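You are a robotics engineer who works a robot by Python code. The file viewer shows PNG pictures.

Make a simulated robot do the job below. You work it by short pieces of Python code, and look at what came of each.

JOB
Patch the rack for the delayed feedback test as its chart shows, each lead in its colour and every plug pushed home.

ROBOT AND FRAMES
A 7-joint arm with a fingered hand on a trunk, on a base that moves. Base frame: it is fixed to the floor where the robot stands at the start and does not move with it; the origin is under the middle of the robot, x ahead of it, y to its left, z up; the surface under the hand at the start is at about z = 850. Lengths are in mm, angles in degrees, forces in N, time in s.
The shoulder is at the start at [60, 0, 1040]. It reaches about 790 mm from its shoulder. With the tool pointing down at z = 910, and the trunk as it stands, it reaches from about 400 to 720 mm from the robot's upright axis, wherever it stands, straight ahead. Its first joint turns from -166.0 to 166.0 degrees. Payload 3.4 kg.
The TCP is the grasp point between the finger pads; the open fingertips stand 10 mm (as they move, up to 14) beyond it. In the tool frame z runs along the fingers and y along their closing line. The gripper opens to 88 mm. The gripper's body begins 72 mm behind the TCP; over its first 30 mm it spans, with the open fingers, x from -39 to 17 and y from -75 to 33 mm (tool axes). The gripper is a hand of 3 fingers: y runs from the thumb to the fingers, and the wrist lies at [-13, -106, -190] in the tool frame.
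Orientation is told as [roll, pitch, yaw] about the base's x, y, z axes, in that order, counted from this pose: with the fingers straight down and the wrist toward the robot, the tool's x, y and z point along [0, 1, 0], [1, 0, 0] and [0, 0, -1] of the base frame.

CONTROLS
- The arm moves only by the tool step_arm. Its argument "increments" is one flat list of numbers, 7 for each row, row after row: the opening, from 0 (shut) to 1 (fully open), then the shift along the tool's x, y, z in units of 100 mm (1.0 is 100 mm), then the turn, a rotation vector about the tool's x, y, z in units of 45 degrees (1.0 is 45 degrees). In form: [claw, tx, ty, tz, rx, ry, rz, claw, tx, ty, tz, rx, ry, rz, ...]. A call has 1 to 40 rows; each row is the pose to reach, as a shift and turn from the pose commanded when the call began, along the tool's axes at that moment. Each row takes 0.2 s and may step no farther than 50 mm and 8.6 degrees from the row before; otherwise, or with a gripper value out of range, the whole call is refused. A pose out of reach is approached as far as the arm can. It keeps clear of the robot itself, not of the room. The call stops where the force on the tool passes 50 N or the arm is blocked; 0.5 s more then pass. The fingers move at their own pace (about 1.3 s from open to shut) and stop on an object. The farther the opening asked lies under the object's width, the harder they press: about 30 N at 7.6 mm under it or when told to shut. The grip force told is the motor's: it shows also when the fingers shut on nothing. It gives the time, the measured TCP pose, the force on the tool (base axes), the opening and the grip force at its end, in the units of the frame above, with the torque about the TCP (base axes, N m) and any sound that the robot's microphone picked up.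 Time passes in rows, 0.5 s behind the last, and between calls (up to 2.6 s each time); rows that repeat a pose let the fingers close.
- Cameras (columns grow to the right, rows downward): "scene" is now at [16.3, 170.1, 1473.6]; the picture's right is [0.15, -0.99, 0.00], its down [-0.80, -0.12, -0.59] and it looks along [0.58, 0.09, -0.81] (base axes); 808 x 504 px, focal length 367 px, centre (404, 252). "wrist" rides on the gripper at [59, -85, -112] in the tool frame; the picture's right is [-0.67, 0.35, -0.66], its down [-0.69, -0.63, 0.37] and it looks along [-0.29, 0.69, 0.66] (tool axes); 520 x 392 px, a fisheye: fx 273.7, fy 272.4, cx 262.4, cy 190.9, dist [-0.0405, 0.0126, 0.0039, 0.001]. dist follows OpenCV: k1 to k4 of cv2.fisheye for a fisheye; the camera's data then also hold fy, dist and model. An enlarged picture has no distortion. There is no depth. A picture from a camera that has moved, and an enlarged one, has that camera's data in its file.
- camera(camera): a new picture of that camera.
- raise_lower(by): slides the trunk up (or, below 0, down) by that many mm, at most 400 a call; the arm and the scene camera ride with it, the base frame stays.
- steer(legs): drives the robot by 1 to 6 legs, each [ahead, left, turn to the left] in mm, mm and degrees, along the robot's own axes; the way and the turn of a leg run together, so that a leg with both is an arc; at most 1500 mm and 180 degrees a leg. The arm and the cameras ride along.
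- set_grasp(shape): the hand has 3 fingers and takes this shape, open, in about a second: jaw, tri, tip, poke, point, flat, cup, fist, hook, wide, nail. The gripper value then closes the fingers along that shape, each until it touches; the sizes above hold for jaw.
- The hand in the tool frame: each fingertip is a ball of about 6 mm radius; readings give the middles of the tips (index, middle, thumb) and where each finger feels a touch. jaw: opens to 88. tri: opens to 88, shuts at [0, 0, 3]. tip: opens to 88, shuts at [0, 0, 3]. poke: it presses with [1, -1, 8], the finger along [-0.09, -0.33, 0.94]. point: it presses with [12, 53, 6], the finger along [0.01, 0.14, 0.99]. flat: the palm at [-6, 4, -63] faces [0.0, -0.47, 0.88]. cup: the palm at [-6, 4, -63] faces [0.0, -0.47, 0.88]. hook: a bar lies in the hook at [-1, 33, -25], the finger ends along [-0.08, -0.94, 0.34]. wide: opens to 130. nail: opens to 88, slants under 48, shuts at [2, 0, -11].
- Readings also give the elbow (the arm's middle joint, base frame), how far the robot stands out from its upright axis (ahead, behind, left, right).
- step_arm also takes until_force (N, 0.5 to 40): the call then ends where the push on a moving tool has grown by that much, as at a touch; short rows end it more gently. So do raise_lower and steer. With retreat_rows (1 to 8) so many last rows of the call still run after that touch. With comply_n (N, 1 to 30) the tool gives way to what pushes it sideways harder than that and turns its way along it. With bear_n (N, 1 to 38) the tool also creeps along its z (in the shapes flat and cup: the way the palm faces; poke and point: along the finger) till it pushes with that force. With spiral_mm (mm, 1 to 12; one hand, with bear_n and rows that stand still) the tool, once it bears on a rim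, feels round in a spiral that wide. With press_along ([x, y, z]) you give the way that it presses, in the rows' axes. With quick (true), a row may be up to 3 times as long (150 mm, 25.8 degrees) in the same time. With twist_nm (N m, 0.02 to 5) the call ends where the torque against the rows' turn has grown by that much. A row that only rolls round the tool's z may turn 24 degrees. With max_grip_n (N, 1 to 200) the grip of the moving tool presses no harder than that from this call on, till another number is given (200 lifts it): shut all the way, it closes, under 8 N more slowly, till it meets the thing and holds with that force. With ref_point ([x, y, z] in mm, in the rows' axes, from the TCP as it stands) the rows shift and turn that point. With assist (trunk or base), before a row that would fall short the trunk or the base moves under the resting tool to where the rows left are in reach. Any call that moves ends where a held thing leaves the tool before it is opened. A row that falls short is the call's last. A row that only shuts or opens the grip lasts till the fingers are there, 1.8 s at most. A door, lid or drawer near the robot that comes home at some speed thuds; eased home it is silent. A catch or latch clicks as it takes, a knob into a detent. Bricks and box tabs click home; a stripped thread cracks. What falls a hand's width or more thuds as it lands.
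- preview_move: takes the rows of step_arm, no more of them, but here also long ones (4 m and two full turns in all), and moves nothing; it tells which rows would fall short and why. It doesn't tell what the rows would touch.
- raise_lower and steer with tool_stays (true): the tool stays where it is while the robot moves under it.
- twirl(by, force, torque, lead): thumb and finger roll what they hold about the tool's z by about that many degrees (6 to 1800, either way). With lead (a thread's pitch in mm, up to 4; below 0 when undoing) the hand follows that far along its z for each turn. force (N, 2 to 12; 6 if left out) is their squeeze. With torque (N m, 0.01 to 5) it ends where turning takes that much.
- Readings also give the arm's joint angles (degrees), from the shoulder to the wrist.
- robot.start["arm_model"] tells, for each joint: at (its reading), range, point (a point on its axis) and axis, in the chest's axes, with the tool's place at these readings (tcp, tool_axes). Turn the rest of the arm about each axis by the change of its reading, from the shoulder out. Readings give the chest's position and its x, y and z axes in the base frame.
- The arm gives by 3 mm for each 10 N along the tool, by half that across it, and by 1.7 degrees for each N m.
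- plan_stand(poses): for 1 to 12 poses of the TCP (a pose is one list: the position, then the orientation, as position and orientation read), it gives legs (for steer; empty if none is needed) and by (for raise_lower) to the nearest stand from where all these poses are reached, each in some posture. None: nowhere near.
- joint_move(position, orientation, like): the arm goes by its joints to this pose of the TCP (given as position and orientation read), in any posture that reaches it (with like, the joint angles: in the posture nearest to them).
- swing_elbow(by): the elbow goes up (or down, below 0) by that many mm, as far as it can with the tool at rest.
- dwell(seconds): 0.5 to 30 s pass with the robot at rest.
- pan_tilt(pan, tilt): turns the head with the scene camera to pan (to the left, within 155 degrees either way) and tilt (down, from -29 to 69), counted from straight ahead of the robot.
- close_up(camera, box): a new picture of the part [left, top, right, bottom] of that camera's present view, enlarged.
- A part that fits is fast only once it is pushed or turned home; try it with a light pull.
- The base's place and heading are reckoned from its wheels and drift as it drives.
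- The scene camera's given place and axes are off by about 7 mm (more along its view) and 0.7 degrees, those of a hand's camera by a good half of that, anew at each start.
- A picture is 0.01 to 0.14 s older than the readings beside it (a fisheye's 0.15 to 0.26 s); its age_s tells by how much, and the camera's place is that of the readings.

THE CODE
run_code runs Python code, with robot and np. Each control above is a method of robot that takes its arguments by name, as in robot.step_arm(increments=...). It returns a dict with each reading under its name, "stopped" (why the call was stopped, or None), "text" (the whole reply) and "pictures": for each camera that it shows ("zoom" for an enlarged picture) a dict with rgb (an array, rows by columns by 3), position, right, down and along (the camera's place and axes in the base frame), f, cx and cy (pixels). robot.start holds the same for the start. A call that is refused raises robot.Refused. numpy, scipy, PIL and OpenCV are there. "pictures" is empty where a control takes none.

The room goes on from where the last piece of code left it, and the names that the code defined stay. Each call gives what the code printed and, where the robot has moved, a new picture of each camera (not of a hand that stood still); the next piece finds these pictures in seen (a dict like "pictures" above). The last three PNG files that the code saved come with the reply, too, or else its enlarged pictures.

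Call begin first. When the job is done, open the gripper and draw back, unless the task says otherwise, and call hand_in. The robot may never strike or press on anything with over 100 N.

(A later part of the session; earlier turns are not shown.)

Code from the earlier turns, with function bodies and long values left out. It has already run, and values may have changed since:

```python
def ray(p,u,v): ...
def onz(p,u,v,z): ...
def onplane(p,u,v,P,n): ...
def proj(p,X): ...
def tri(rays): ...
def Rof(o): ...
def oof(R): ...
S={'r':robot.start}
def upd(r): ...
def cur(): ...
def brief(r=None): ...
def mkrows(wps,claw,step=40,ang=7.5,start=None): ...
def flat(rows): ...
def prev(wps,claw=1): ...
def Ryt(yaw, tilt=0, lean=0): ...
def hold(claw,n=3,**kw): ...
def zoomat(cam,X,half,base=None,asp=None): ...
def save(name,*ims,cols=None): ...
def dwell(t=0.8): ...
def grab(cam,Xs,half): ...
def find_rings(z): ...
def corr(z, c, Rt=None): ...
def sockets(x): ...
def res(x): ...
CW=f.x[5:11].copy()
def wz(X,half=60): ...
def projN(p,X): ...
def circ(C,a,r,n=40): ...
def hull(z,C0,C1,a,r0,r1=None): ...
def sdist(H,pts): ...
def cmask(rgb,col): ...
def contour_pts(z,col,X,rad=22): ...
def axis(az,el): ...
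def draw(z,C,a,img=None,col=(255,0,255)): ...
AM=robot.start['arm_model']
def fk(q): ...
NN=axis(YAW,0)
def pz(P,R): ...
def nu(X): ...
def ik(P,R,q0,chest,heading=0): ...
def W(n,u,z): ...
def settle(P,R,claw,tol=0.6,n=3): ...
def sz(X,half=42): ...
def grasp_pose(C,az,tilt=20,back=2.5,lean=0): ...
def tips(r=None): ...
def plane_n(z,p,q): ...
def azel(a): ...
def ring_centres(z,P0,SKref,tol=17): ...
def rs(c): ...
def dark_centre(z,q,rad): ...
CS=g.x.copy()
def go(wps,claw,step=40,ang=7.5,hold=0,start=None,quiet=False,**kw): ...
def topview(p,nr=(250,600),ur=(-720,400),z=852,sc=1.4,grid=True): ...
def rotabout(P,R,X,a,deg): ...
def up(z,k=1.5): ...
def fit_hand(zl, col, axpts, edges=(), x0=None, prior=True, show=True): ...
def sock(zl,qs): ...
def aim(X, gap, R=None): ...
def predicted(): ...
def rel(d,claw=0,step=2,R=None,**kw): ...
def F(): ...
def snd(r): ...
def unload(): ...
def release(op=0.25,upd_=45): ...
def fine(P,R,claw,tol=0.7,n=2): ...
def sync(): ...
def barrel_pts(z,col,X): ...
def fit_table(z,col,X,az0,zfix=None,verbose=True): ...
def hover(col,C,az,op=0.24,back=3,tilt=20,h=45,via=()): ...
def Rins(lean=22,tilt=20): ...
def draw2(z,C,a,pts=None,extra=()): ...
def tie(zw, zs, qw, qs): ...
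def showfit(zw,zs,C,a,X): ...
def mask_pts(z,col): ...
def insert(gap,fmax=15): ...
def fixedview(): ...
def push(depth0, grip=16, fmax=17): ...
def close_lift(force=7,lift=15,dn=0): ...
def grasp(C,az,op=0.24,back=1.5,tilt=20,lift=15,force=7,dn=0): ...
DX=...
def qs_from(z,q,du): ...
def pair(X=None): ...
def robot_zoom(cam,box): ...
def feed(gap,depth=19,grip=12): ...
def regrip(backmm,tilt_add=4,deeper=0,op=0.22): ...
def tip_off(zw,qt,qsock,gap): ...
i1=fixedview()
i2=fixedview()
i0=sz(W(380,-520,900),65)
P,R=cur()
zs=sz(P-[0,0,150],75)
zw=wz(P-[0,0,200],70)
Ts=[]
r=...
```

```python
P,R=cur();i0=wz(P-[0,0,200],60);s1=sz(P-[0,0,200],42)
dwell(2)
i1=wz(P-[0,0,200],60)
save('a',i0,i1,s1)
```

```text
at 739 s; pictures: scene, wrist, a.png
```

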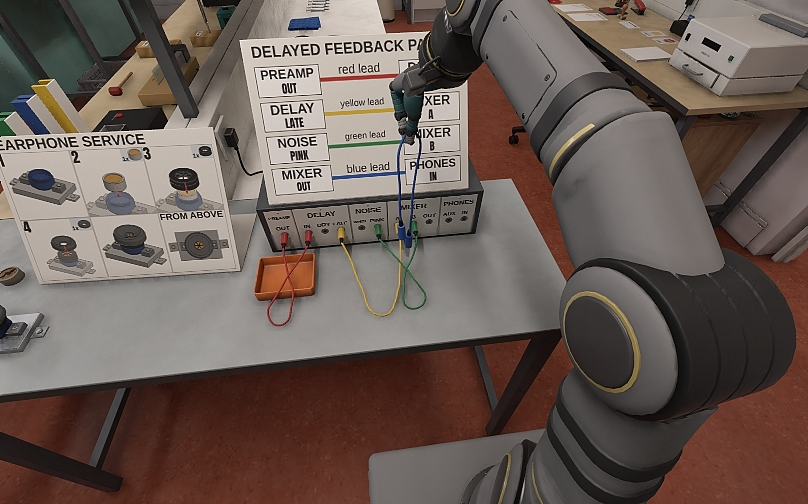

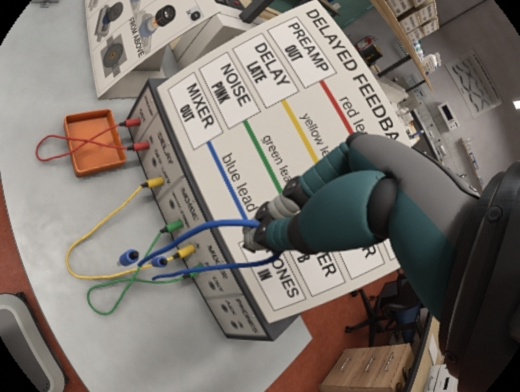

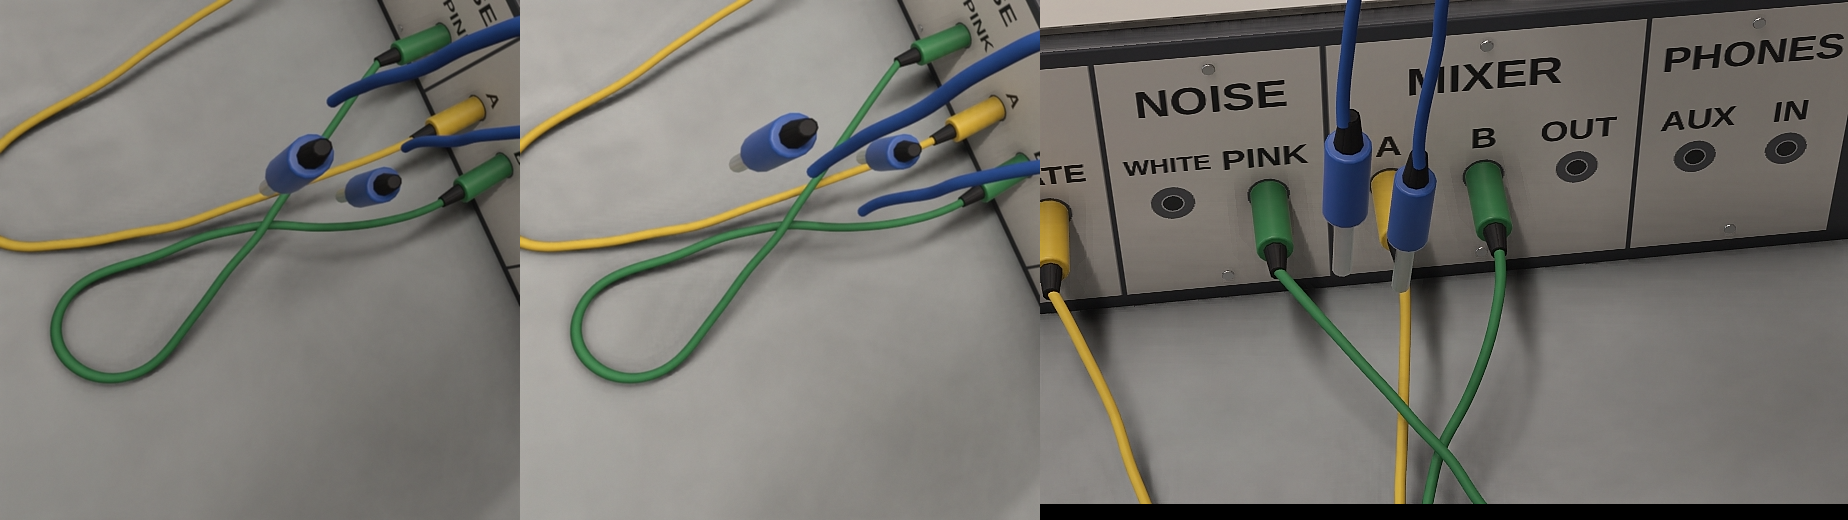

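```python
r=robot.dwell(seconds=6)
print(r['text'])
import inspect
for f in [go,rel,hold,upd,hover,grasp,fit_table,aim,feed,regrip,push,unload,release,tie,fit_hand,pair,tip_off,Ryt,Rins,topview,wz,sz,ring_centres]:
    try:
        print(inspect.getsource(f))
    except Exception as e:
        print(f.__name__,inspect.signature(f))
```

```text
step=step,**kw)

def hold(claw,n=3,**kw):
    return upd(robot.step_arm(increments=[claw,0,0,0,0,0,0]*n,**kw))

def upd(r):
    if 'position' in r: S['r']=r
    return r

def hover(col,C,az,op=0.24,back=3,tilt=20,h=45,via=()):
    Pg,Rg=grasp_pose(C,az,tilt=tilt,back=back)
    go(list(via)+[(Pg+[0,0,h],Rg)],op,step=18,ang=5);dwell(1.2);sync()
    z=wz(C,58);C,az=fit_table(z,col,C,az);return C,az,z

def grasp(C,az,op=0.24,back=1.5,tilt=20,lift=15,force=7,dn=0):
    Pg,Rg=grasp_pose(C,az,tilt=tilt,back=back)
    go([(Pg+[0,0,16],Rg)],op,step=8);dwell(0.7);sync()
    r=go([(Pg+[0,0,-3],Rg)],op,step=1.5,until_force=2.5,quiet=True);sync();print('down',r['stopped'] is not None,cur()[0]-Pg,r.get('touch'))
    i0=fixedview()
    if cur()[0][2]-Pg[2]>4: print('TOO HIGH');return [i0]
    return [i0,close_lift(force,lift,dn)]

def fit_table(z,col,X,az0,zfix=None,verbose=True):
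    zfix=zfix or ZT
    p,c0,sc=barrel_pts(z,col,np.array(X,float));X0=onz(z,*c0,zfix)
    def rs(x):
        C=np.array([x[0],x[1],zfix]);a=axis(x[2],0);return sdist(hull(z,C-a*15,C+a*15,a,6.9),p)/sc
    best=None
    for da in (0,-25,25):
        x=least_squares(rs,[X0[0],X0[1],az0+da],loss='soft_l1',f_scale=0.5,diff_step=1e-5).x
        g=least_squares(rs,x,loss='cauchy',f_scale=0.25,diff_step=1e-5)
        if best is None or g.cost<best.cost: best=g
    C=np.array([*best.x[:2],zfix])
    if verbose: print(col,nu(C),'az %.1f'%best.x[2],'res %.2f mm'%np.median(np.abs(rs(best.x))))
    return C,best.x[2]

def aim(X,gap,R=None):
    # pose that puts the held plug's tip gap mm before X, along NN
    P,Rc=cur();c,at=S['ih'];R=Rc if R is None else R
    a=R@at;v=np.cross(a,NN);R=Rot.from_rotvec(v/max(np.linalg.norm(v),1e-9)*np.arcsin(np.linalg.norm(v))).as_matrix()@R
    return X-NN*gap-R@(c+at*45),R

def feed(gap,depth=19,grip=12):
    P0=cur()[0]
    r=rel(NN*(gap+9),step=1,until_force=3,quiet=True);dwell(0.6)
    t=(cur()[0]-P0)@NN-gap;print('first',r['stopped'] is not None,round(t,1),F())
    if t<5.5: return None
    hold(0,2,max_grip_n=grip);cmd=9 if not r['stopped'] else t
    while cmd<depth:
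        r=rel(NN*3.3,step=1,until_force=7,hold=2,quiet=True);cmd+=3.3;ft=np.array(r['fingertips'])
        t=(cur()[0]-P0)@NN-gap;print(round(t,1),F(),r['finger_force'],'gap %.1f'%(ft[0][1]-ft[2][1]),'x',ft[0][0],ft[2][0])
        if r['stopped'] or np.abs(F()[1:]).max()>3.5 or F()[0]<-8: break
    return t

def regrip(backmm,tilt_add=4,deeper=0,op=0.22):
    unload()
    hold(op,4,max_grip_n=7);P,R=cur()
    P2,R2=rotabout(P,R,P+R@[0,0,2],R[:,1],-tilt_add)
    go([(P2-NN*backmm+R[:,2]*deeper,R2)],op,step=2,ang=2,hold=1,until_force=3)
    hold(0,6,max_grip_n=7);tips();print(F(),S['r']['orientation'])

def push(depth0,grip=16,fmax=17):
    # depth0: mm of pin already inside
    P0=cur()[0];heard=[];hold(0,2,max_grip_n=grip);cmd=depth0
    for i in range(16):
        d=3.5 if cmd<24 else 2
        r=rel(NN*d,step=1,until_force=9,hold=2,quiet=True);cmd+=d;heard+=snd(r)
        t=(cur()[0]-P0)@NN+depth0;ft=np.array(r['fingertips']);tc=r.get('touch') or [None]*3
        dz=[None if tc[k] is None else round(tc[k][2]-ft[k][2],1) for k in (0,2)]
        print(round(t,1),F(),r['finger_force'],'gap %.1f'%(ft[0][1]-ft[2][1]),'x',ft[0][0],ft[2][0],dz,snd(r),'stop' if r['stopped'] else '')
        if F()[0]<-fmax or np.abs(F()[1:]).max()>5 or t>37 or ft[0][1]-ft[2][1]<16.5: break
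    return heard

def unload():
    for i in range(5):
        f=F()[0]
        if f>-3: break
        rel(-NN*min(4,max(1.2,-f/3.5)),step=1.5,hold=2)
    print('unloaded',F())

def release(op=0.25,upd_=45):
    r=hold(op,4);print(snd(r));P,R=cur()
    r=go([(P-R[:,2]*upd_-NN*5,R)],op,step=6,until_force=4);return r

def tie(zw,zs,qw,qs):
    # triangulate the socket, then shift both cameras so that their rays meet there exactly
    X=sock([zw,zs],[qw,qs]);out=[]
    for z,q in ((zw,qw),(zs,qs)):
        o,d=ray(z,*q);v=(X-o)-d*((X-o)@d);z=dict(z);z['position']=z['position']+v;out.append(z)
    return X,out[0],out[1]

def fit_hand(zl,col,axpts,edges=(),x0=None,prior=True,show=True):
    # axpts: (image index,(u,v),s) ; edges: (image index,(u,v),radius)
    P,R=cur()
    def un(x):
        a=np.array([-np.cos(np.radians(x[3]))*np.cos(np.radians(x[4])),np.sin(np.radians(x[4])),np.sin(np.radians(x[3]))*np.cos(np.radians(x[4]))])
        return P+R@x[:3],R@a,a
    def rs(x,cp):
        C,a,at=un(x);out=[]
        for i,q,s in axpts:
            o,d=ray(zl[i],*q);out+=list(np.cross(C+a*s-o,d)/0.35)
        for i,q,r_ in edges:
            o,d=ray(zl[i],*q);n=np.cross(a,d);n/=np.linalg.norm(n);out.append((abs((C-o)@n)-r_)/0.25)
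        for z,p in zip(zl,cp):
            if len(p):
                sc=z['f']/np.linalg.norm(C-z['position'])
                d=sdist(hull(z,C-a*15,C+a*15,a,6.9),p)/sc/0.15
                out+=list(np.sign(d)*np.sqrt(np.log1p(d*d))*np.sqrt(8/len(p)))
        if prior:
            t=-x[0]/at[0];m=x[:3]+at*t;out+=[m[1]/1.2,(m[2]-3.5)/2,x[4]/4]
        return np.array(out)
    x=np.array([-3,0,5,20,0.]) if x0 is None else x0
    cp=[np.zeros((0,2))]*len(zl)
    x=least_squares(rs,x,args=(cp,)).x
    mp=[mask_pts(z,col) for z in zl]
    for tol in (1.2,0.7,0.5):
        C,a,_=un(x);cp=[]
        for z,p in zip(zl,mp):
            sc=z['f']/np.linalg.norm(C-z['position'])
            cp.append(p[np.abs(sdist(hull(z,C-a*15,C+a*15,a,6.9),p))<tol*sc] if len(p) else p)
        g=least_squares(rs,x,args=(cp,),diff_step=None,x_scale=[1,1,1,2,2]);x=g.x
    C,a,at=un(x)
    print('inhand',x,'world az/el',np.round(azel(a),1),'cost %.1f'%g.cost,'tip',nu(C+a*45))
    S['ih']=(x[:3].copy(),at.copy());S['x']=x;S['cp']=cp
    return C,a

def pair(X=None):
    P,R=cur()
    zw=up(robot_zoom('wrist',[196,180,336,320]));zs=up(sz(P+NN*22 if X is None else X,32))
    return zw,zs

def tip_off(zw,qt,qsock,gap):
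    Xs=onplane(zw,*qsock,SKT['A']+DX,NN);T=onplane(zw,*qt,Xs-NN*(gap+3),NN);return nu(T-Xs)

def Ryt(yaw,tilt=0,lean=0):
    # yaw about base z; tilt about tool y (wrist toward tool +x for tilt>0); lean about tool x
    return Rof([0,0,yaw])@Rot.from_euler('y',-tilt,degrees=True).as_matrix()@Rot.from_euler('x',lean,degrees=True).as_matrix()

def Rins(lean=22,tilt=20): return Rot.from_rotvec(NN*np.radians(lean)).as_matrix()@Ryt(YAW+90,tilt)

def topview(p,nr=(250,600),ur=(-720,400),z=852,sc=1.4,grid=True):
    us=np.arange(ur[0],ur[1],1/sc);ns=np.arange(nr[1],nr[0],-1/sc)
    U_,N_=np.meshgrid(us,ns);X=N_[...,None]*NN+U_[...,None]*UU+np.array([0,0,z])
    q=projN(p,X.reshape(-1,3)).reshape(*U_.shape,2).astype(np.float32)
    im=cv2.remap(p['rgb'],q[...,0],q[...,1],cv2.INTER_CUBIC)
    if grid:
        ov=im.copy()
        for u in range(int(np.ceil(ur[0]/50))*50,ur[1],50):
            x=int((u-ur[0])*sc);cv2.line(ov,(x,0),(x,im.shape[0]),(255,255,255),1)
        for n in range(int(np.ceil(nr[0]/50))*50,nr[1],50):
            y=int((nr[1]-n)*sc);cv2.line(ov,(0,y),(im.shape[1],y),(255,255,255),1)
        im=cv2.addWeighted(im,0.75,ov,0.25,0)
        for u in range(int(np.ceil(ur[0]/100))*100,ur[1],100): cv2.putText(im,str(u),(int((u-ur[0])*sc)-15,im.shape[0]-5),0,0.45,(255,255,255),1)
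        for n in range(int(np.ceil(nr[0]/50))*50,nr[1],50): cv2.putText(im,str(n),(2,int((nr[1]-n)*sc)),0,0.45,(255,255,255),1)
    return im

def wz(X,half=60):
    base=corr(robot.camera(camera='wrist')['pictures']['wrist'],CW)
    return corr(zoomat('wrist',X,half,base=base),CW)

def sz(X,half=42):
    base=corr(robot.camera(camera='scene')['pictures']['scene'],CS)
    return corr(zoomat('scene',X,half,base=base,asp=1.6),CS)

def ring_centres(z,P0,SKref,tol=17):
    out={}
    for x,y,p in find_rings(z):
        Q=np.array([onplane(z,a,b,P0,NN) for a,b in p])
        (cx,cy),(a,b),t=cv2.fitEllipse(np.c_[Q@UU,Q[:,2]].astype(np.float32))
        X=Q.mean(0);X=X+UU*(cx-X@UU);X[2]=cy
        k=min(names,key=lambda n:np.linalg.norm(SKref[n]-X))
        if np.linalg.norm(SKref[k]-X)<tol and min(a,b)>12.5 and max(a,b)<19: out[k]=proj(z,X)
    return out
at 747 s; pictures: scene, wrist
```

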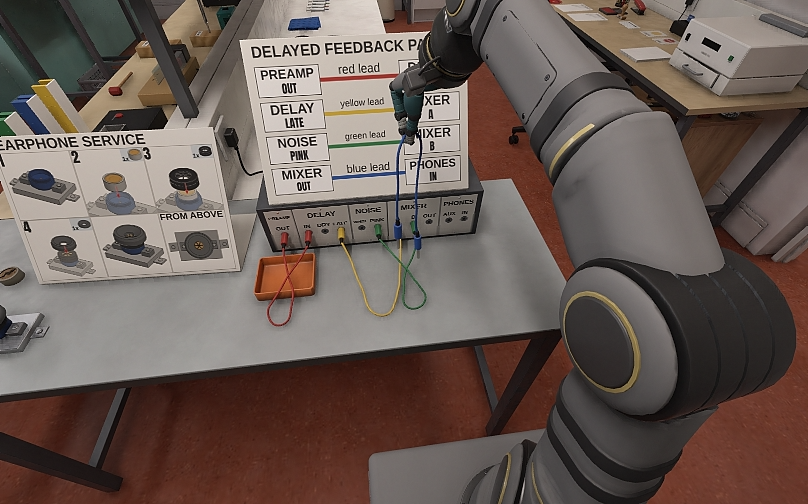

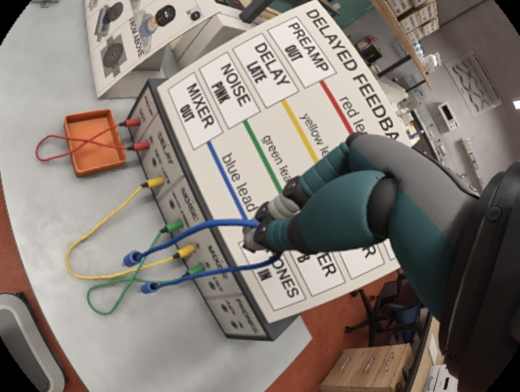

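```python
upd(r);sync();P,R=cur();print(nu(P),S['r']['orientation'],S['r'].get('joints'),DX)
print([k for k in S['r'].keys()])
ps=corr(seen['scene'],CS)
tv=topview(ps,nr=(250,620),ur=(-300,420),z=850,sc=1.5)
zs=sz(P+[0,0,-190],110)
save('a',tv);save('b',zs['rgb'])
```

```text
[ 432.3    35.53 1200.59] [ 0.2  -0.03 40.06] None [-1.01 -1.38  0.17]
['stopped', 'text', 'time', 'position', 'orientation', 'force', 'mean force', 'torque', 'gripper_width', 'finger_force', 'shape', 'fingertips', 'joint angles', 'elbow', 'trunk travel left (down, up)', 'robot x, y, heading', 'stands out', 'chest position', 'chest axes', 'head pan, tilt', 'pictures']
at 750 s; pictures: a.png, b.png
```

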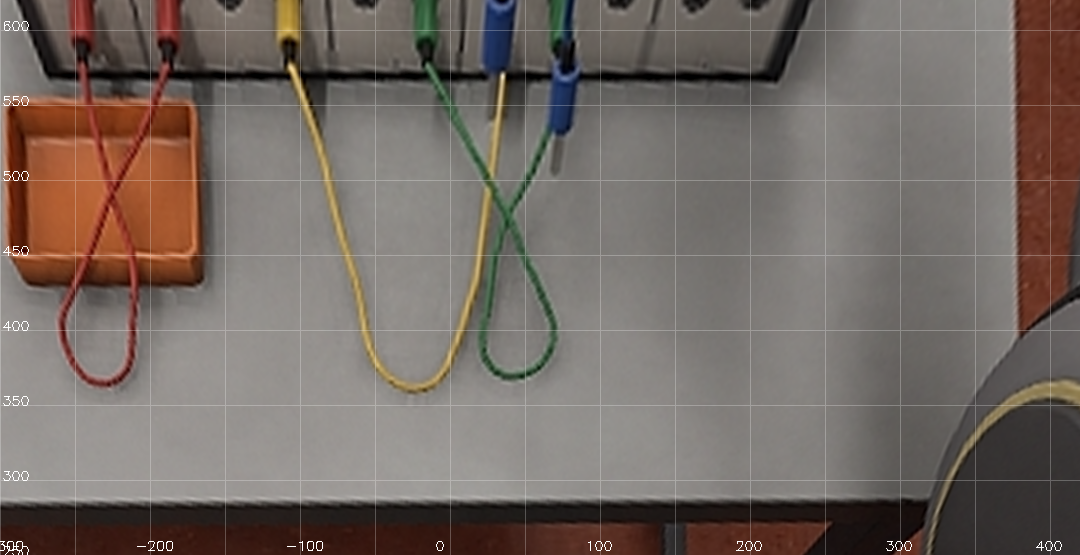

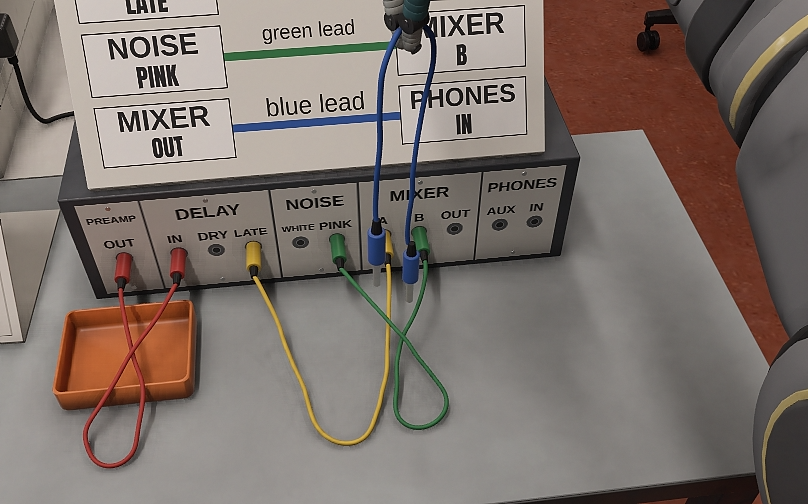

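```python
Rl=Ryt(-25,0)
dirl=Rl[:,1].copy();print(nu(dirl))
Pend=W(333,138,863)
Pst=Pend+dirl*240;Pst[2]=1125
print(nu(Pst))
prev([(W(470,200,1200),Ryt(5,0)),(Pst,Rl),(Pend+dirl*120+[0,0,160],Rl),(Pend,Rl)],0)
q0=np.array(S['r']['joint angles']);ch=np.array(S['r']['chest position']);hd=S['r']['robot x, y, heading'][2]
print(q0,ch,hd)
for P_,R_ in [(W(470,200,1200),Ryt(5,0)),(Pst,Rl),(Pend+dirl*120+[0,0,160],Rl),(Pend,Rl)]:
    q0,e=ik(P_,R_,q0,ch,hd);print(np.round(q0),round(e,1))
print(AM['range'])
```

```text
[0.78 0.63 0.  ]
[ 519.54  289.   1125.  ]
every row is in reach
fingertips at the last pose, as now bent (base frame): [[359.0, -50.0, 859.0], [352.0, -60.0, 911.0], [354.0, -52.0, 859.0]]
[ 31.8   5.9  39.4  74.2   9.2  66.6 -21.1] [ -40.8 -128.9 1039.3] 13.7
[33. 13. 28. 65. -7. 66.  1.] 0.0
[ 24.  27.  15.  59. -25.  62.  32.] 0.0
[ 22.   3.  16. 109. -32.  40.  52.] 0.0
[ 12.   6.  20. 142. -81.  28. 119.] 0.0
[[-164.0, 164.0], [-84.0, 118.0], [-147.0, 147.0], [2.0, 147.0], [-164.0, 164.0], [-115.0, 115.0], [-172.0, 172.0]]
at 753 s; pictures: scene, wrist
```

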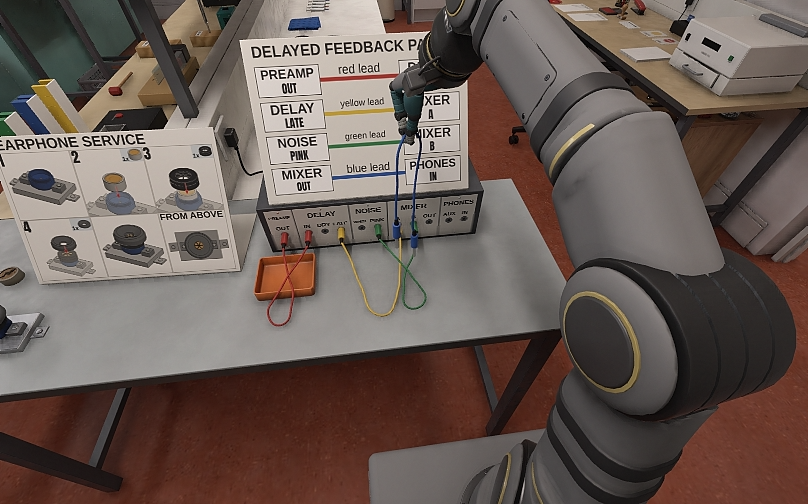

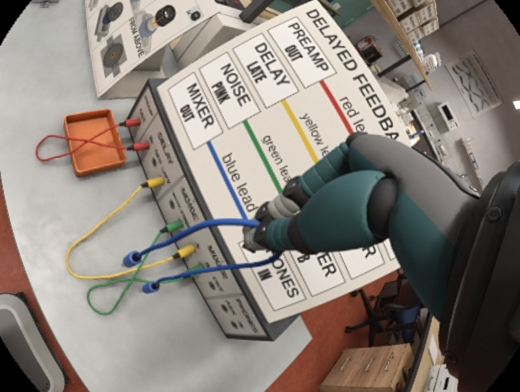

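```python
Pst=Pend+dirl*236;Pst[2]=1125
go([(W(465,170,1195),Ryt(8,0))],0,step=8,ang=2)
go([(Pst+[0,0,20],Rl)],0,step=7,ang=2);dwell(4);sync()
upd(robot.pan_tilt(pan=-20,tilt=50))
P,R=cur();print(nu(P),S['r']['orientation'],S['r']['joint angles'])
zs=sz(P+[0,0,-170],130);zw=wz(P+[0,0,-200],90)
save('b',zs['rgb']);save('c',zw['rgb'])
```

```text
[ 516.62  287.93 1143.9 ] [0.0, 0.0, -24.6] [24.8, 27.3, 17.4, 55.4, -25.9, 65.7, 30.6]
at 769 s; pictures: scene, wrist, b.png, c.png
```

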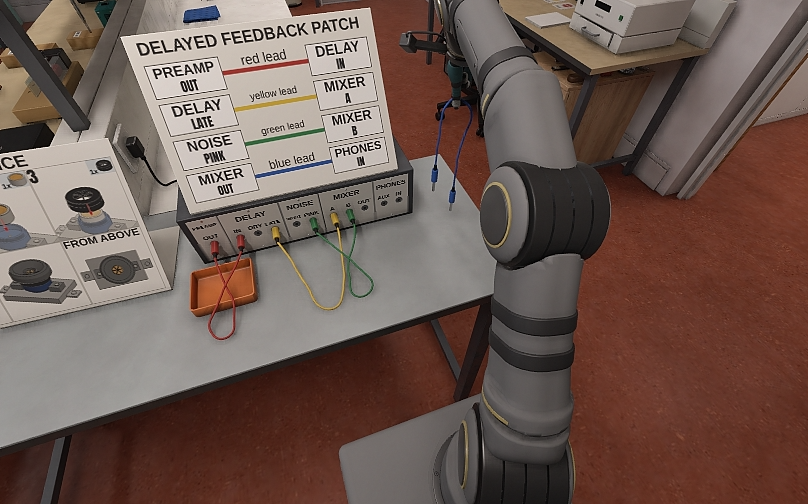

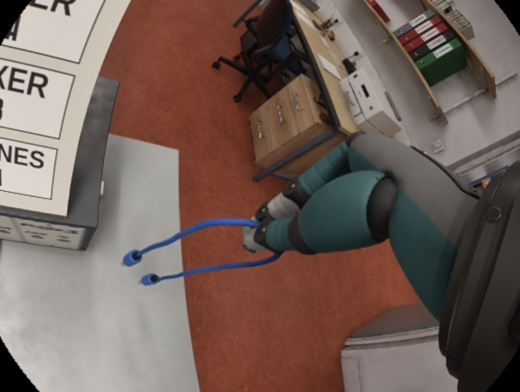

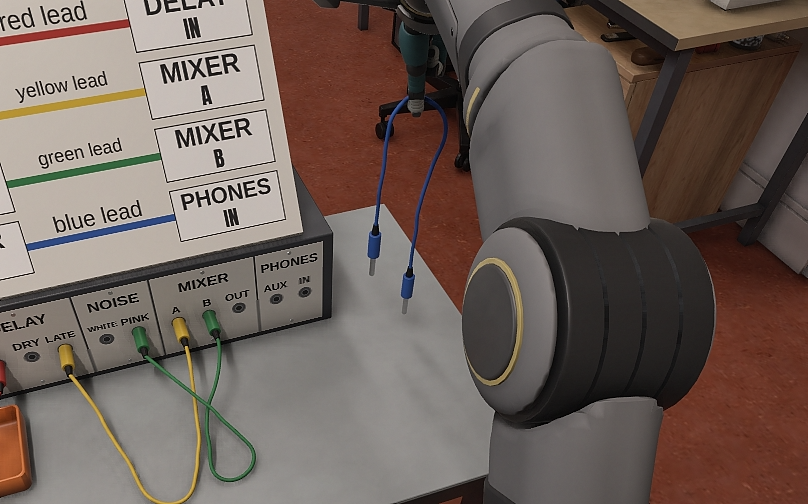

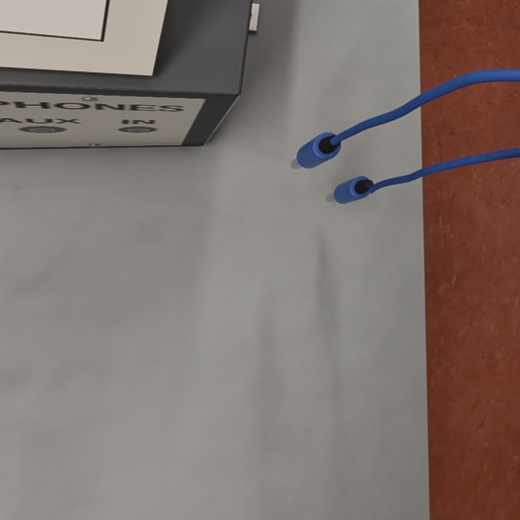

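```python
Ts=sock([zw,zs],[(294,165),(371,274)]);Tl=sock([zw,zs],[(329,198),(404,312)])
print(nu(Ts),nu(Tl),nu(Ts-P),nu(Tl-P))
```

```text
socket [530.83 258.17 938.85] [1.55 1.55]
socket [514.94 296.98 879.61] [0.37 0.37]
[530.83 258.17 938.85] [514.94 296.98 879.61] [  14.21  -29.76 -205.05] [  -1.67    9.04 -264.29]
at 769 s; pictures: none, as the robot has not moved
```

```python
B0=W(528,295,850)
def pl(h,z): return (B0-dirl*h+np.array([0,0,z]),Rl)
go([pl(0,275)],0,step=3);dwell(2)
go([pl(0,263),pl(16,260),pl(36,252),pl(52,238),pl(62,222),pl(67,204)],0,step=4);dwell(1.5);sync()
P,R=cur();print(nu(P),F())
zs=sz(P+[0,0,-150],130);zw=wz(P+[0,0,-180]+dirl*20,90)
save('b',zs['rgb']);save('c',zw['rgb'])
```

```text
[ 476.47  253.47 1053.89] [ 0.4  -0.22 -0.21]
at 784 s; pictures: scene, wrist, b.png, c.png
```

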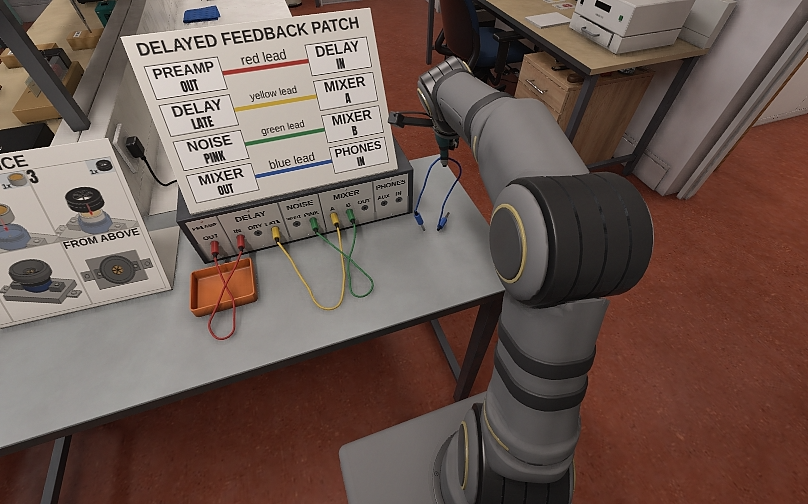

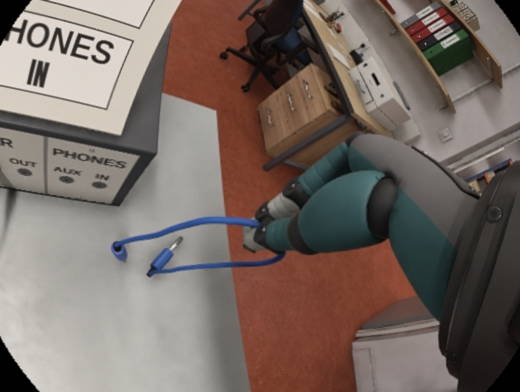

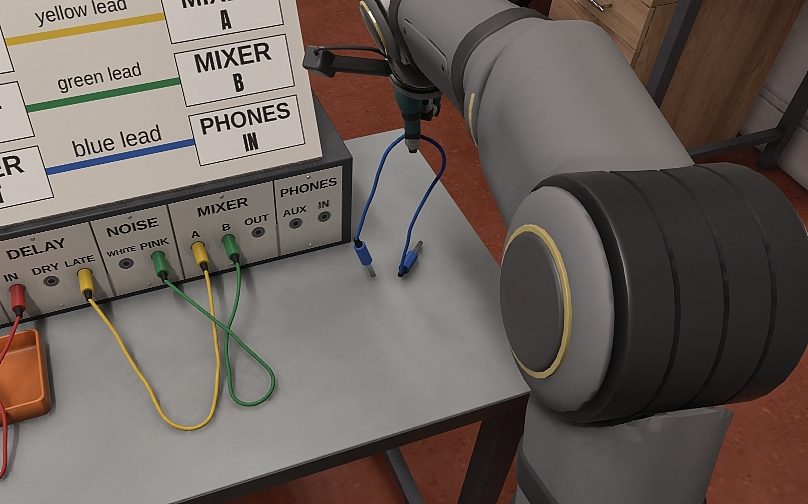

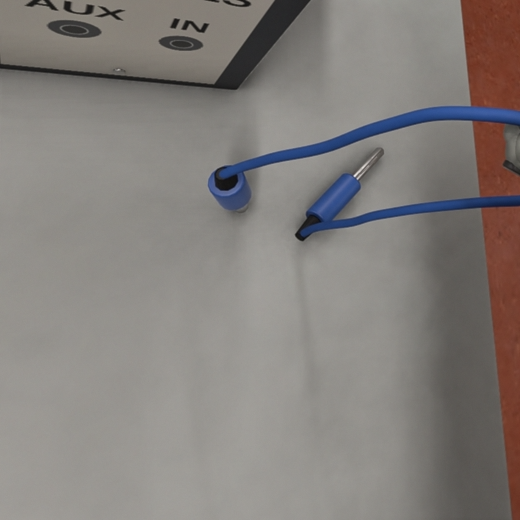

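```python
T1=sock([zw,zs],[(227,174),(357,242)]);T2=sock([zw,zs],[(244,208),(373,276)]);print(nu(T1),nu(T2))
print(nu(onz(zw,381,151,853)),nu(onz(zw,300,236,856)))
go([pl(69,213)],0,step=2);dwell(1.5);sync()
P,R=cur();print(nu(P),F())
zs=sz(P+[0,0,-150],130);zw=wz(P+[0,0,-180]+dirl*20,90)
save('b',zs['rgb']);save('c',zw['rgb'])
```

```text
socket [498.91 205.09 914.88] [1.26 1.26]
socket [494.06 225.64 855.95] [2.28 2.28]
[498.91 205.09 914.88] [494.06 225.64 855.95]
[526.34 306.41 853.  ] [477.51 256.18 856.  ]
[ 473.2   250.57 1063.3 ] [ 0.02  0.09 -0.39]
at 787 s; pictures: scene, wrist, b.png, c.png
```

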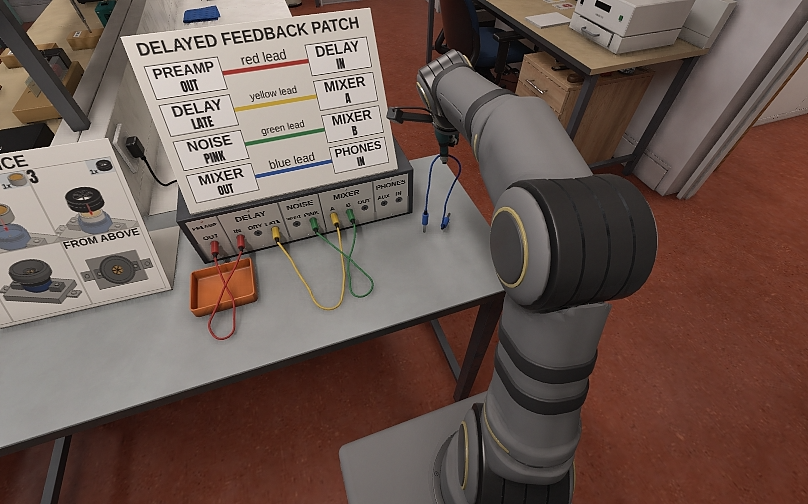

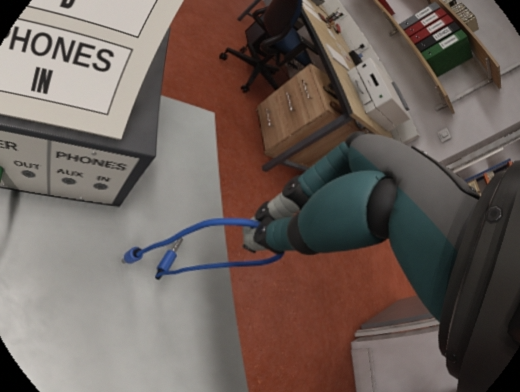

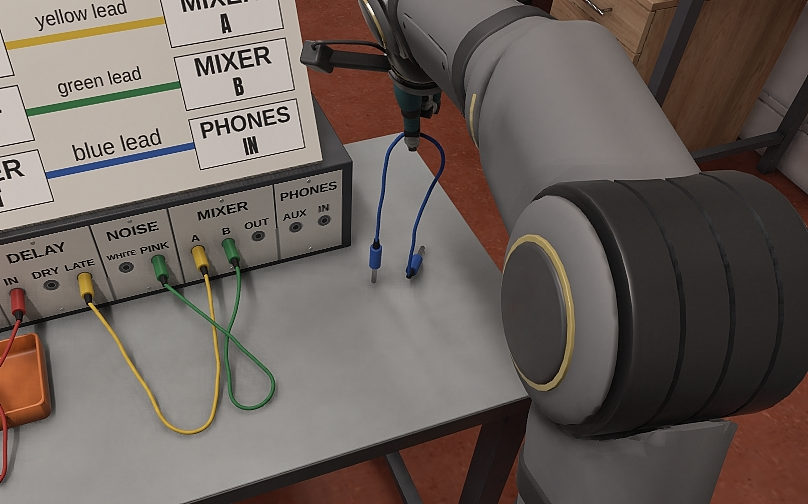

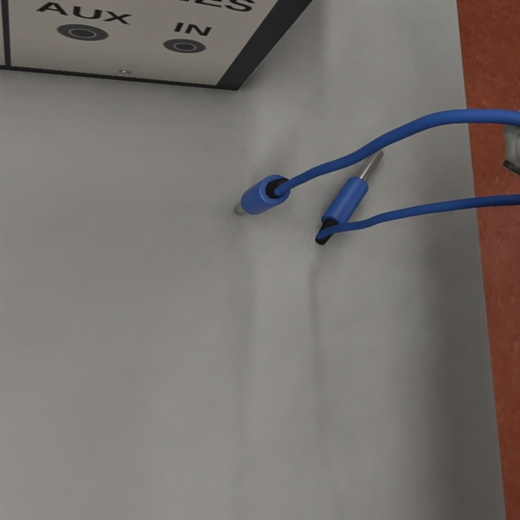

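```python
wp=[pl(72,208),pl(84,205)]+[pl(72+201*np.sin(np.radians(t)),203*np.cos(np.radians(t))) for t in (8,14,20)]+[pl(72+196*np.sin(np.radians(t)),196*np.cos(np.radians(t))) for t in (28,36)]
go(wp,0,step=5);dwell(1.0);sync()
P,R=cur();print(nu(P),F())
zs=sz(P+[0,0,-110]+dirl*60,130);zw=wz(W(485,245,856),80)
save('b',zs['rgb']);save('c',zw['rgb'])
```

```text
[ 382.39  178.18 1006.91] [-0.01 -0.29 -0.27]
at 795 s; pictures: scene, wrist, b.png, c.png
```

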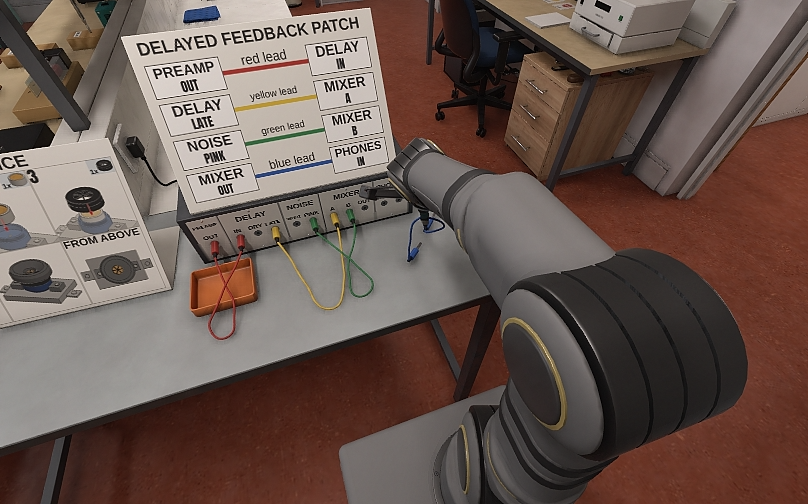

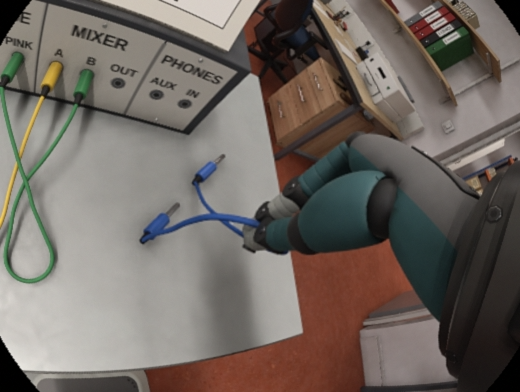

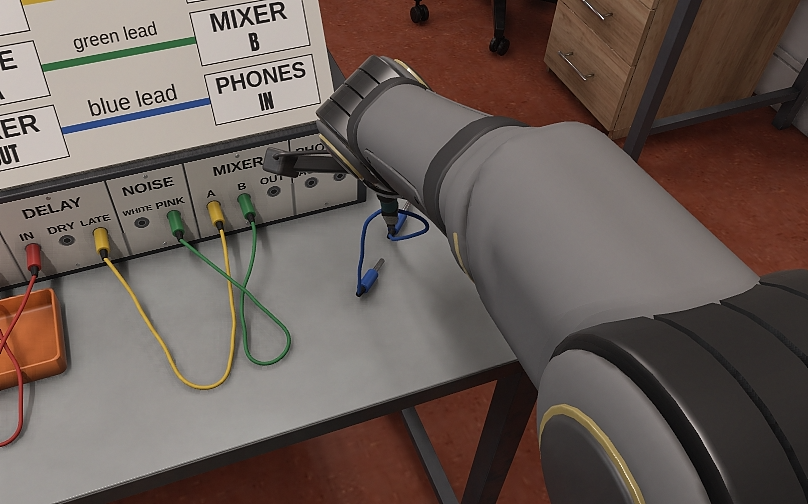

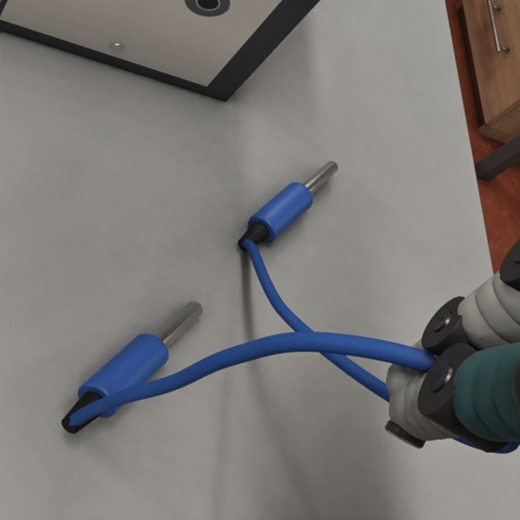

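```python
for q in [(197,308),(70,423),(333,165),(243,243)]: print(nu(onz(zw,*q,856)))
pw=corr(seen['wrist'],CW)
save('a',topview(pw,nr=(260,600),ur=(0,400),z=852,sc=2))
```

```text
[459.19 204.96 856.  ]
[414.03 160.32 856.  ]
[541.73 276.66 856.  ]
[490.64 226.04 856.  ]
at 795 s; pictures: a.png
```

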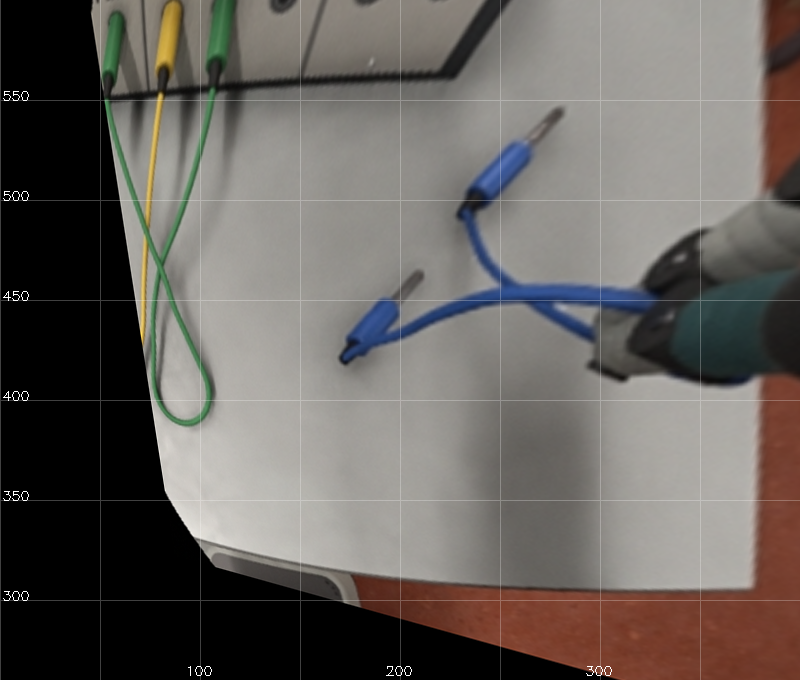

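```python
wp=[(W(368,210,980),Ryt(-5,0)),(W(348,236,948),Ryt(12,0)),(W(336,252,908),Ryt(25,0))]
prev(wp+[(W(331,258,863),Ryt(30,0))],0)
go(wp,0,step=6,ang=3);dwell(1.0);sync()
P,R=cur();print(nu(P),F(),S['r']['joint angles'])
pw=corr(robot.camera(camera='wrist')['pictures']['wrist'],CW)
save('a',topview(pw,nr=(260,600),ur=(0,400),z=852,sc=2))
```

```text
every row is in reach
fingertips at the last pose, as now bent (base frame): [[382.0, -166.0, 862.0], [385.0, -178.0, 914.0], [381.0, -171.0, 862.0]]
[336.91 252.41 913.01] [ 0.09  0.13 -0.08] [7.4, 4.3, -27.1, 131.1, 60.5, 31.2, -94.7]
at 801 s; pictures: scene, wrist, a.png
```

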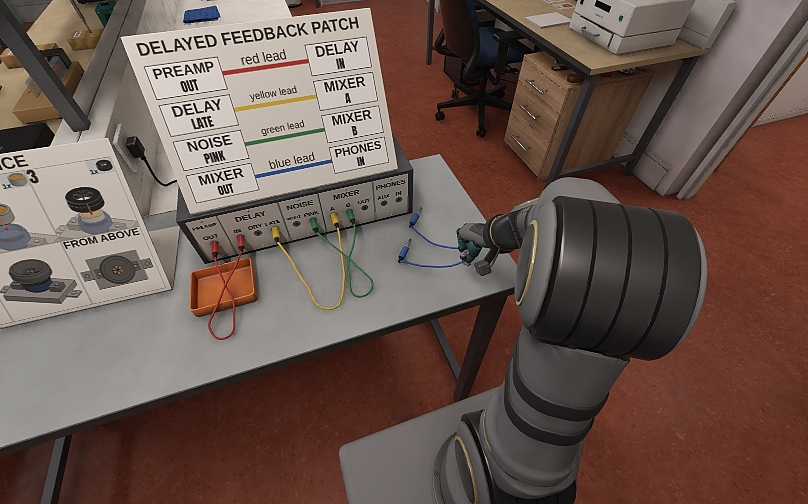

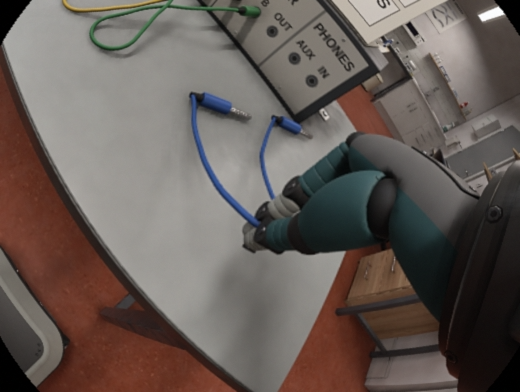

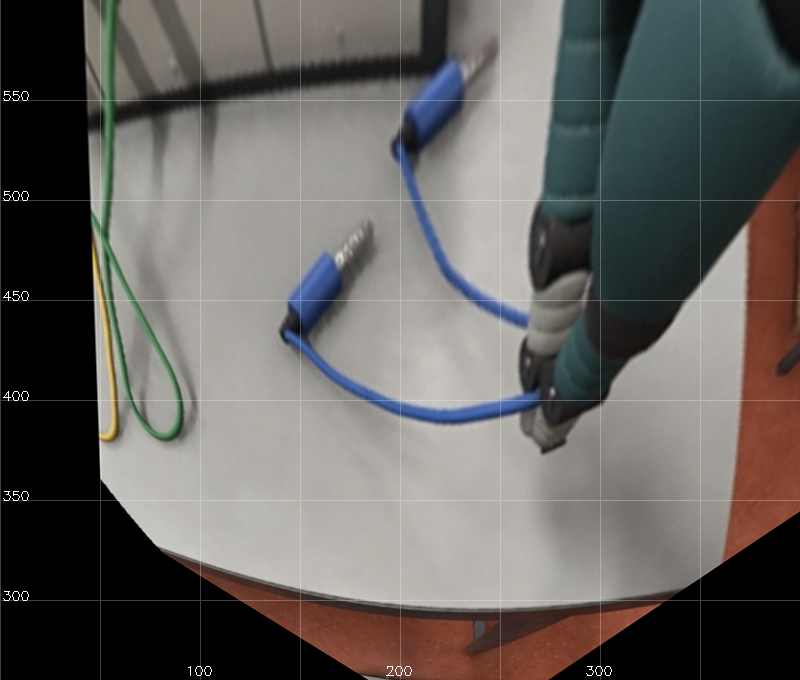

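```python
wp=[(W(322,285,905),Ryt(32,0)),(W(322,322,890),Ryt(38,0))]
prev(wp+[(W(322,322,863),Ryt(38,0))],0)
go(wp,0,step=4,ang=3);dwell(1.0);sync()
P,R=cur();print(nu(P),F(),S['r']['joint angles'])
ps=corr(robot.camera(camera='scene')['pictures']['scene'],CS)
zs=sz(W(440,230,856),120)
save('a',topview(zs,nr=(260,600),ur=(0,400),z=855,sc=2))
```

```text
every row is in reach
fingertips at the last pose, as now bent (base frame): [[387.0, -230.0, 856.0], [392.0, -242.0, 908.0], [387.0, -235.0, 856.0]]
[320.69 322.05 886.29] [-0.01 -0.    0.08] [22.9, 20.3, -26.9, 117.8, 62.8, 51.4, -116.6]
at 807 s; pictures: scene, wrist, a.png
```

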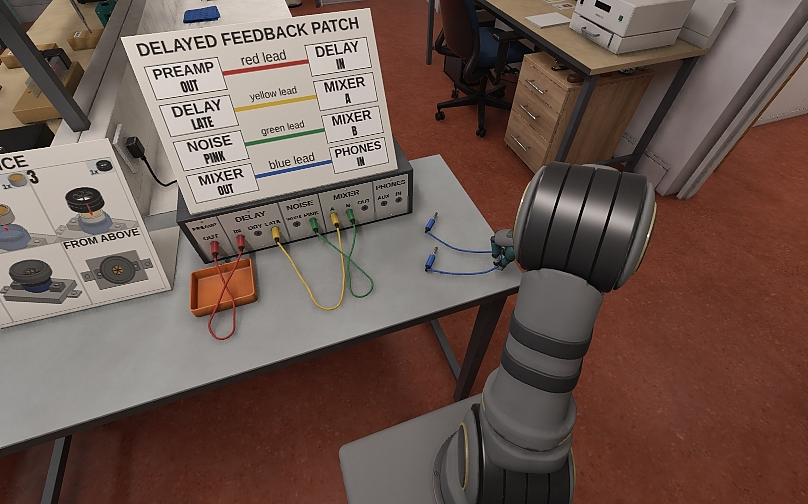

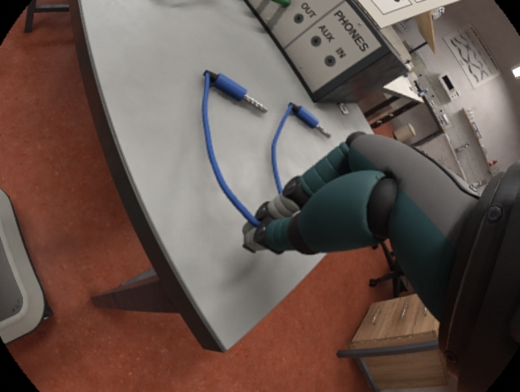

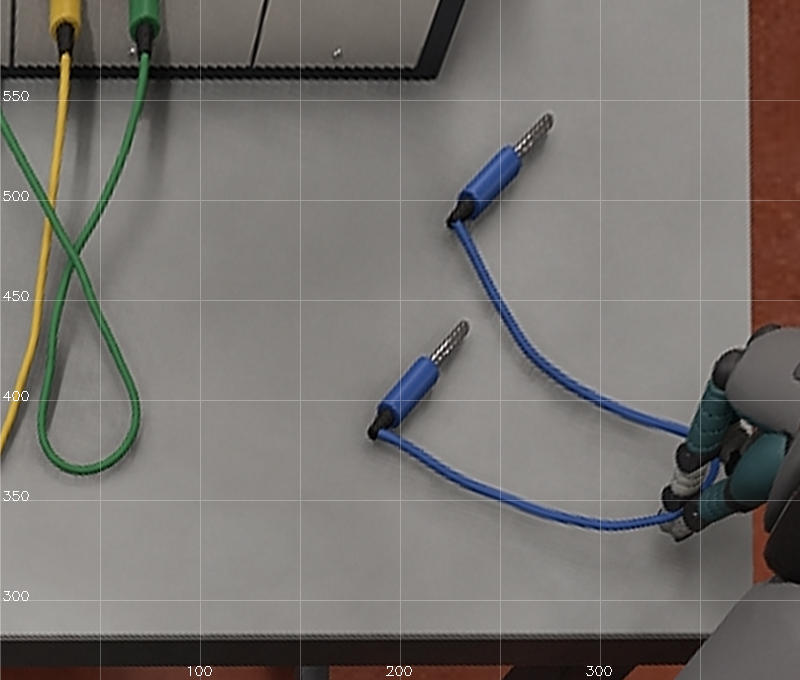

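```python
go([(W(324,324,866),Ryt(38,0))],0,step=3,until_force=3);dwell(0.6);sync();print(nu(cur()[0]),F())
hold(0.12,5);hold(0.25,5);dwell(1)
rel([0,0,40],claw=0.25,step=4);dwell(0.8)
zs=sz(W(440,230,856),120)
save('a',topview(zs,nr=(260,600),ur=(0,400),z=855,sc=2))
```

```text
[324.38 324.05 866.43] [-0.36 -0.14 -0.09]
at 817 s; pictures: scene, wrist, a.png
```

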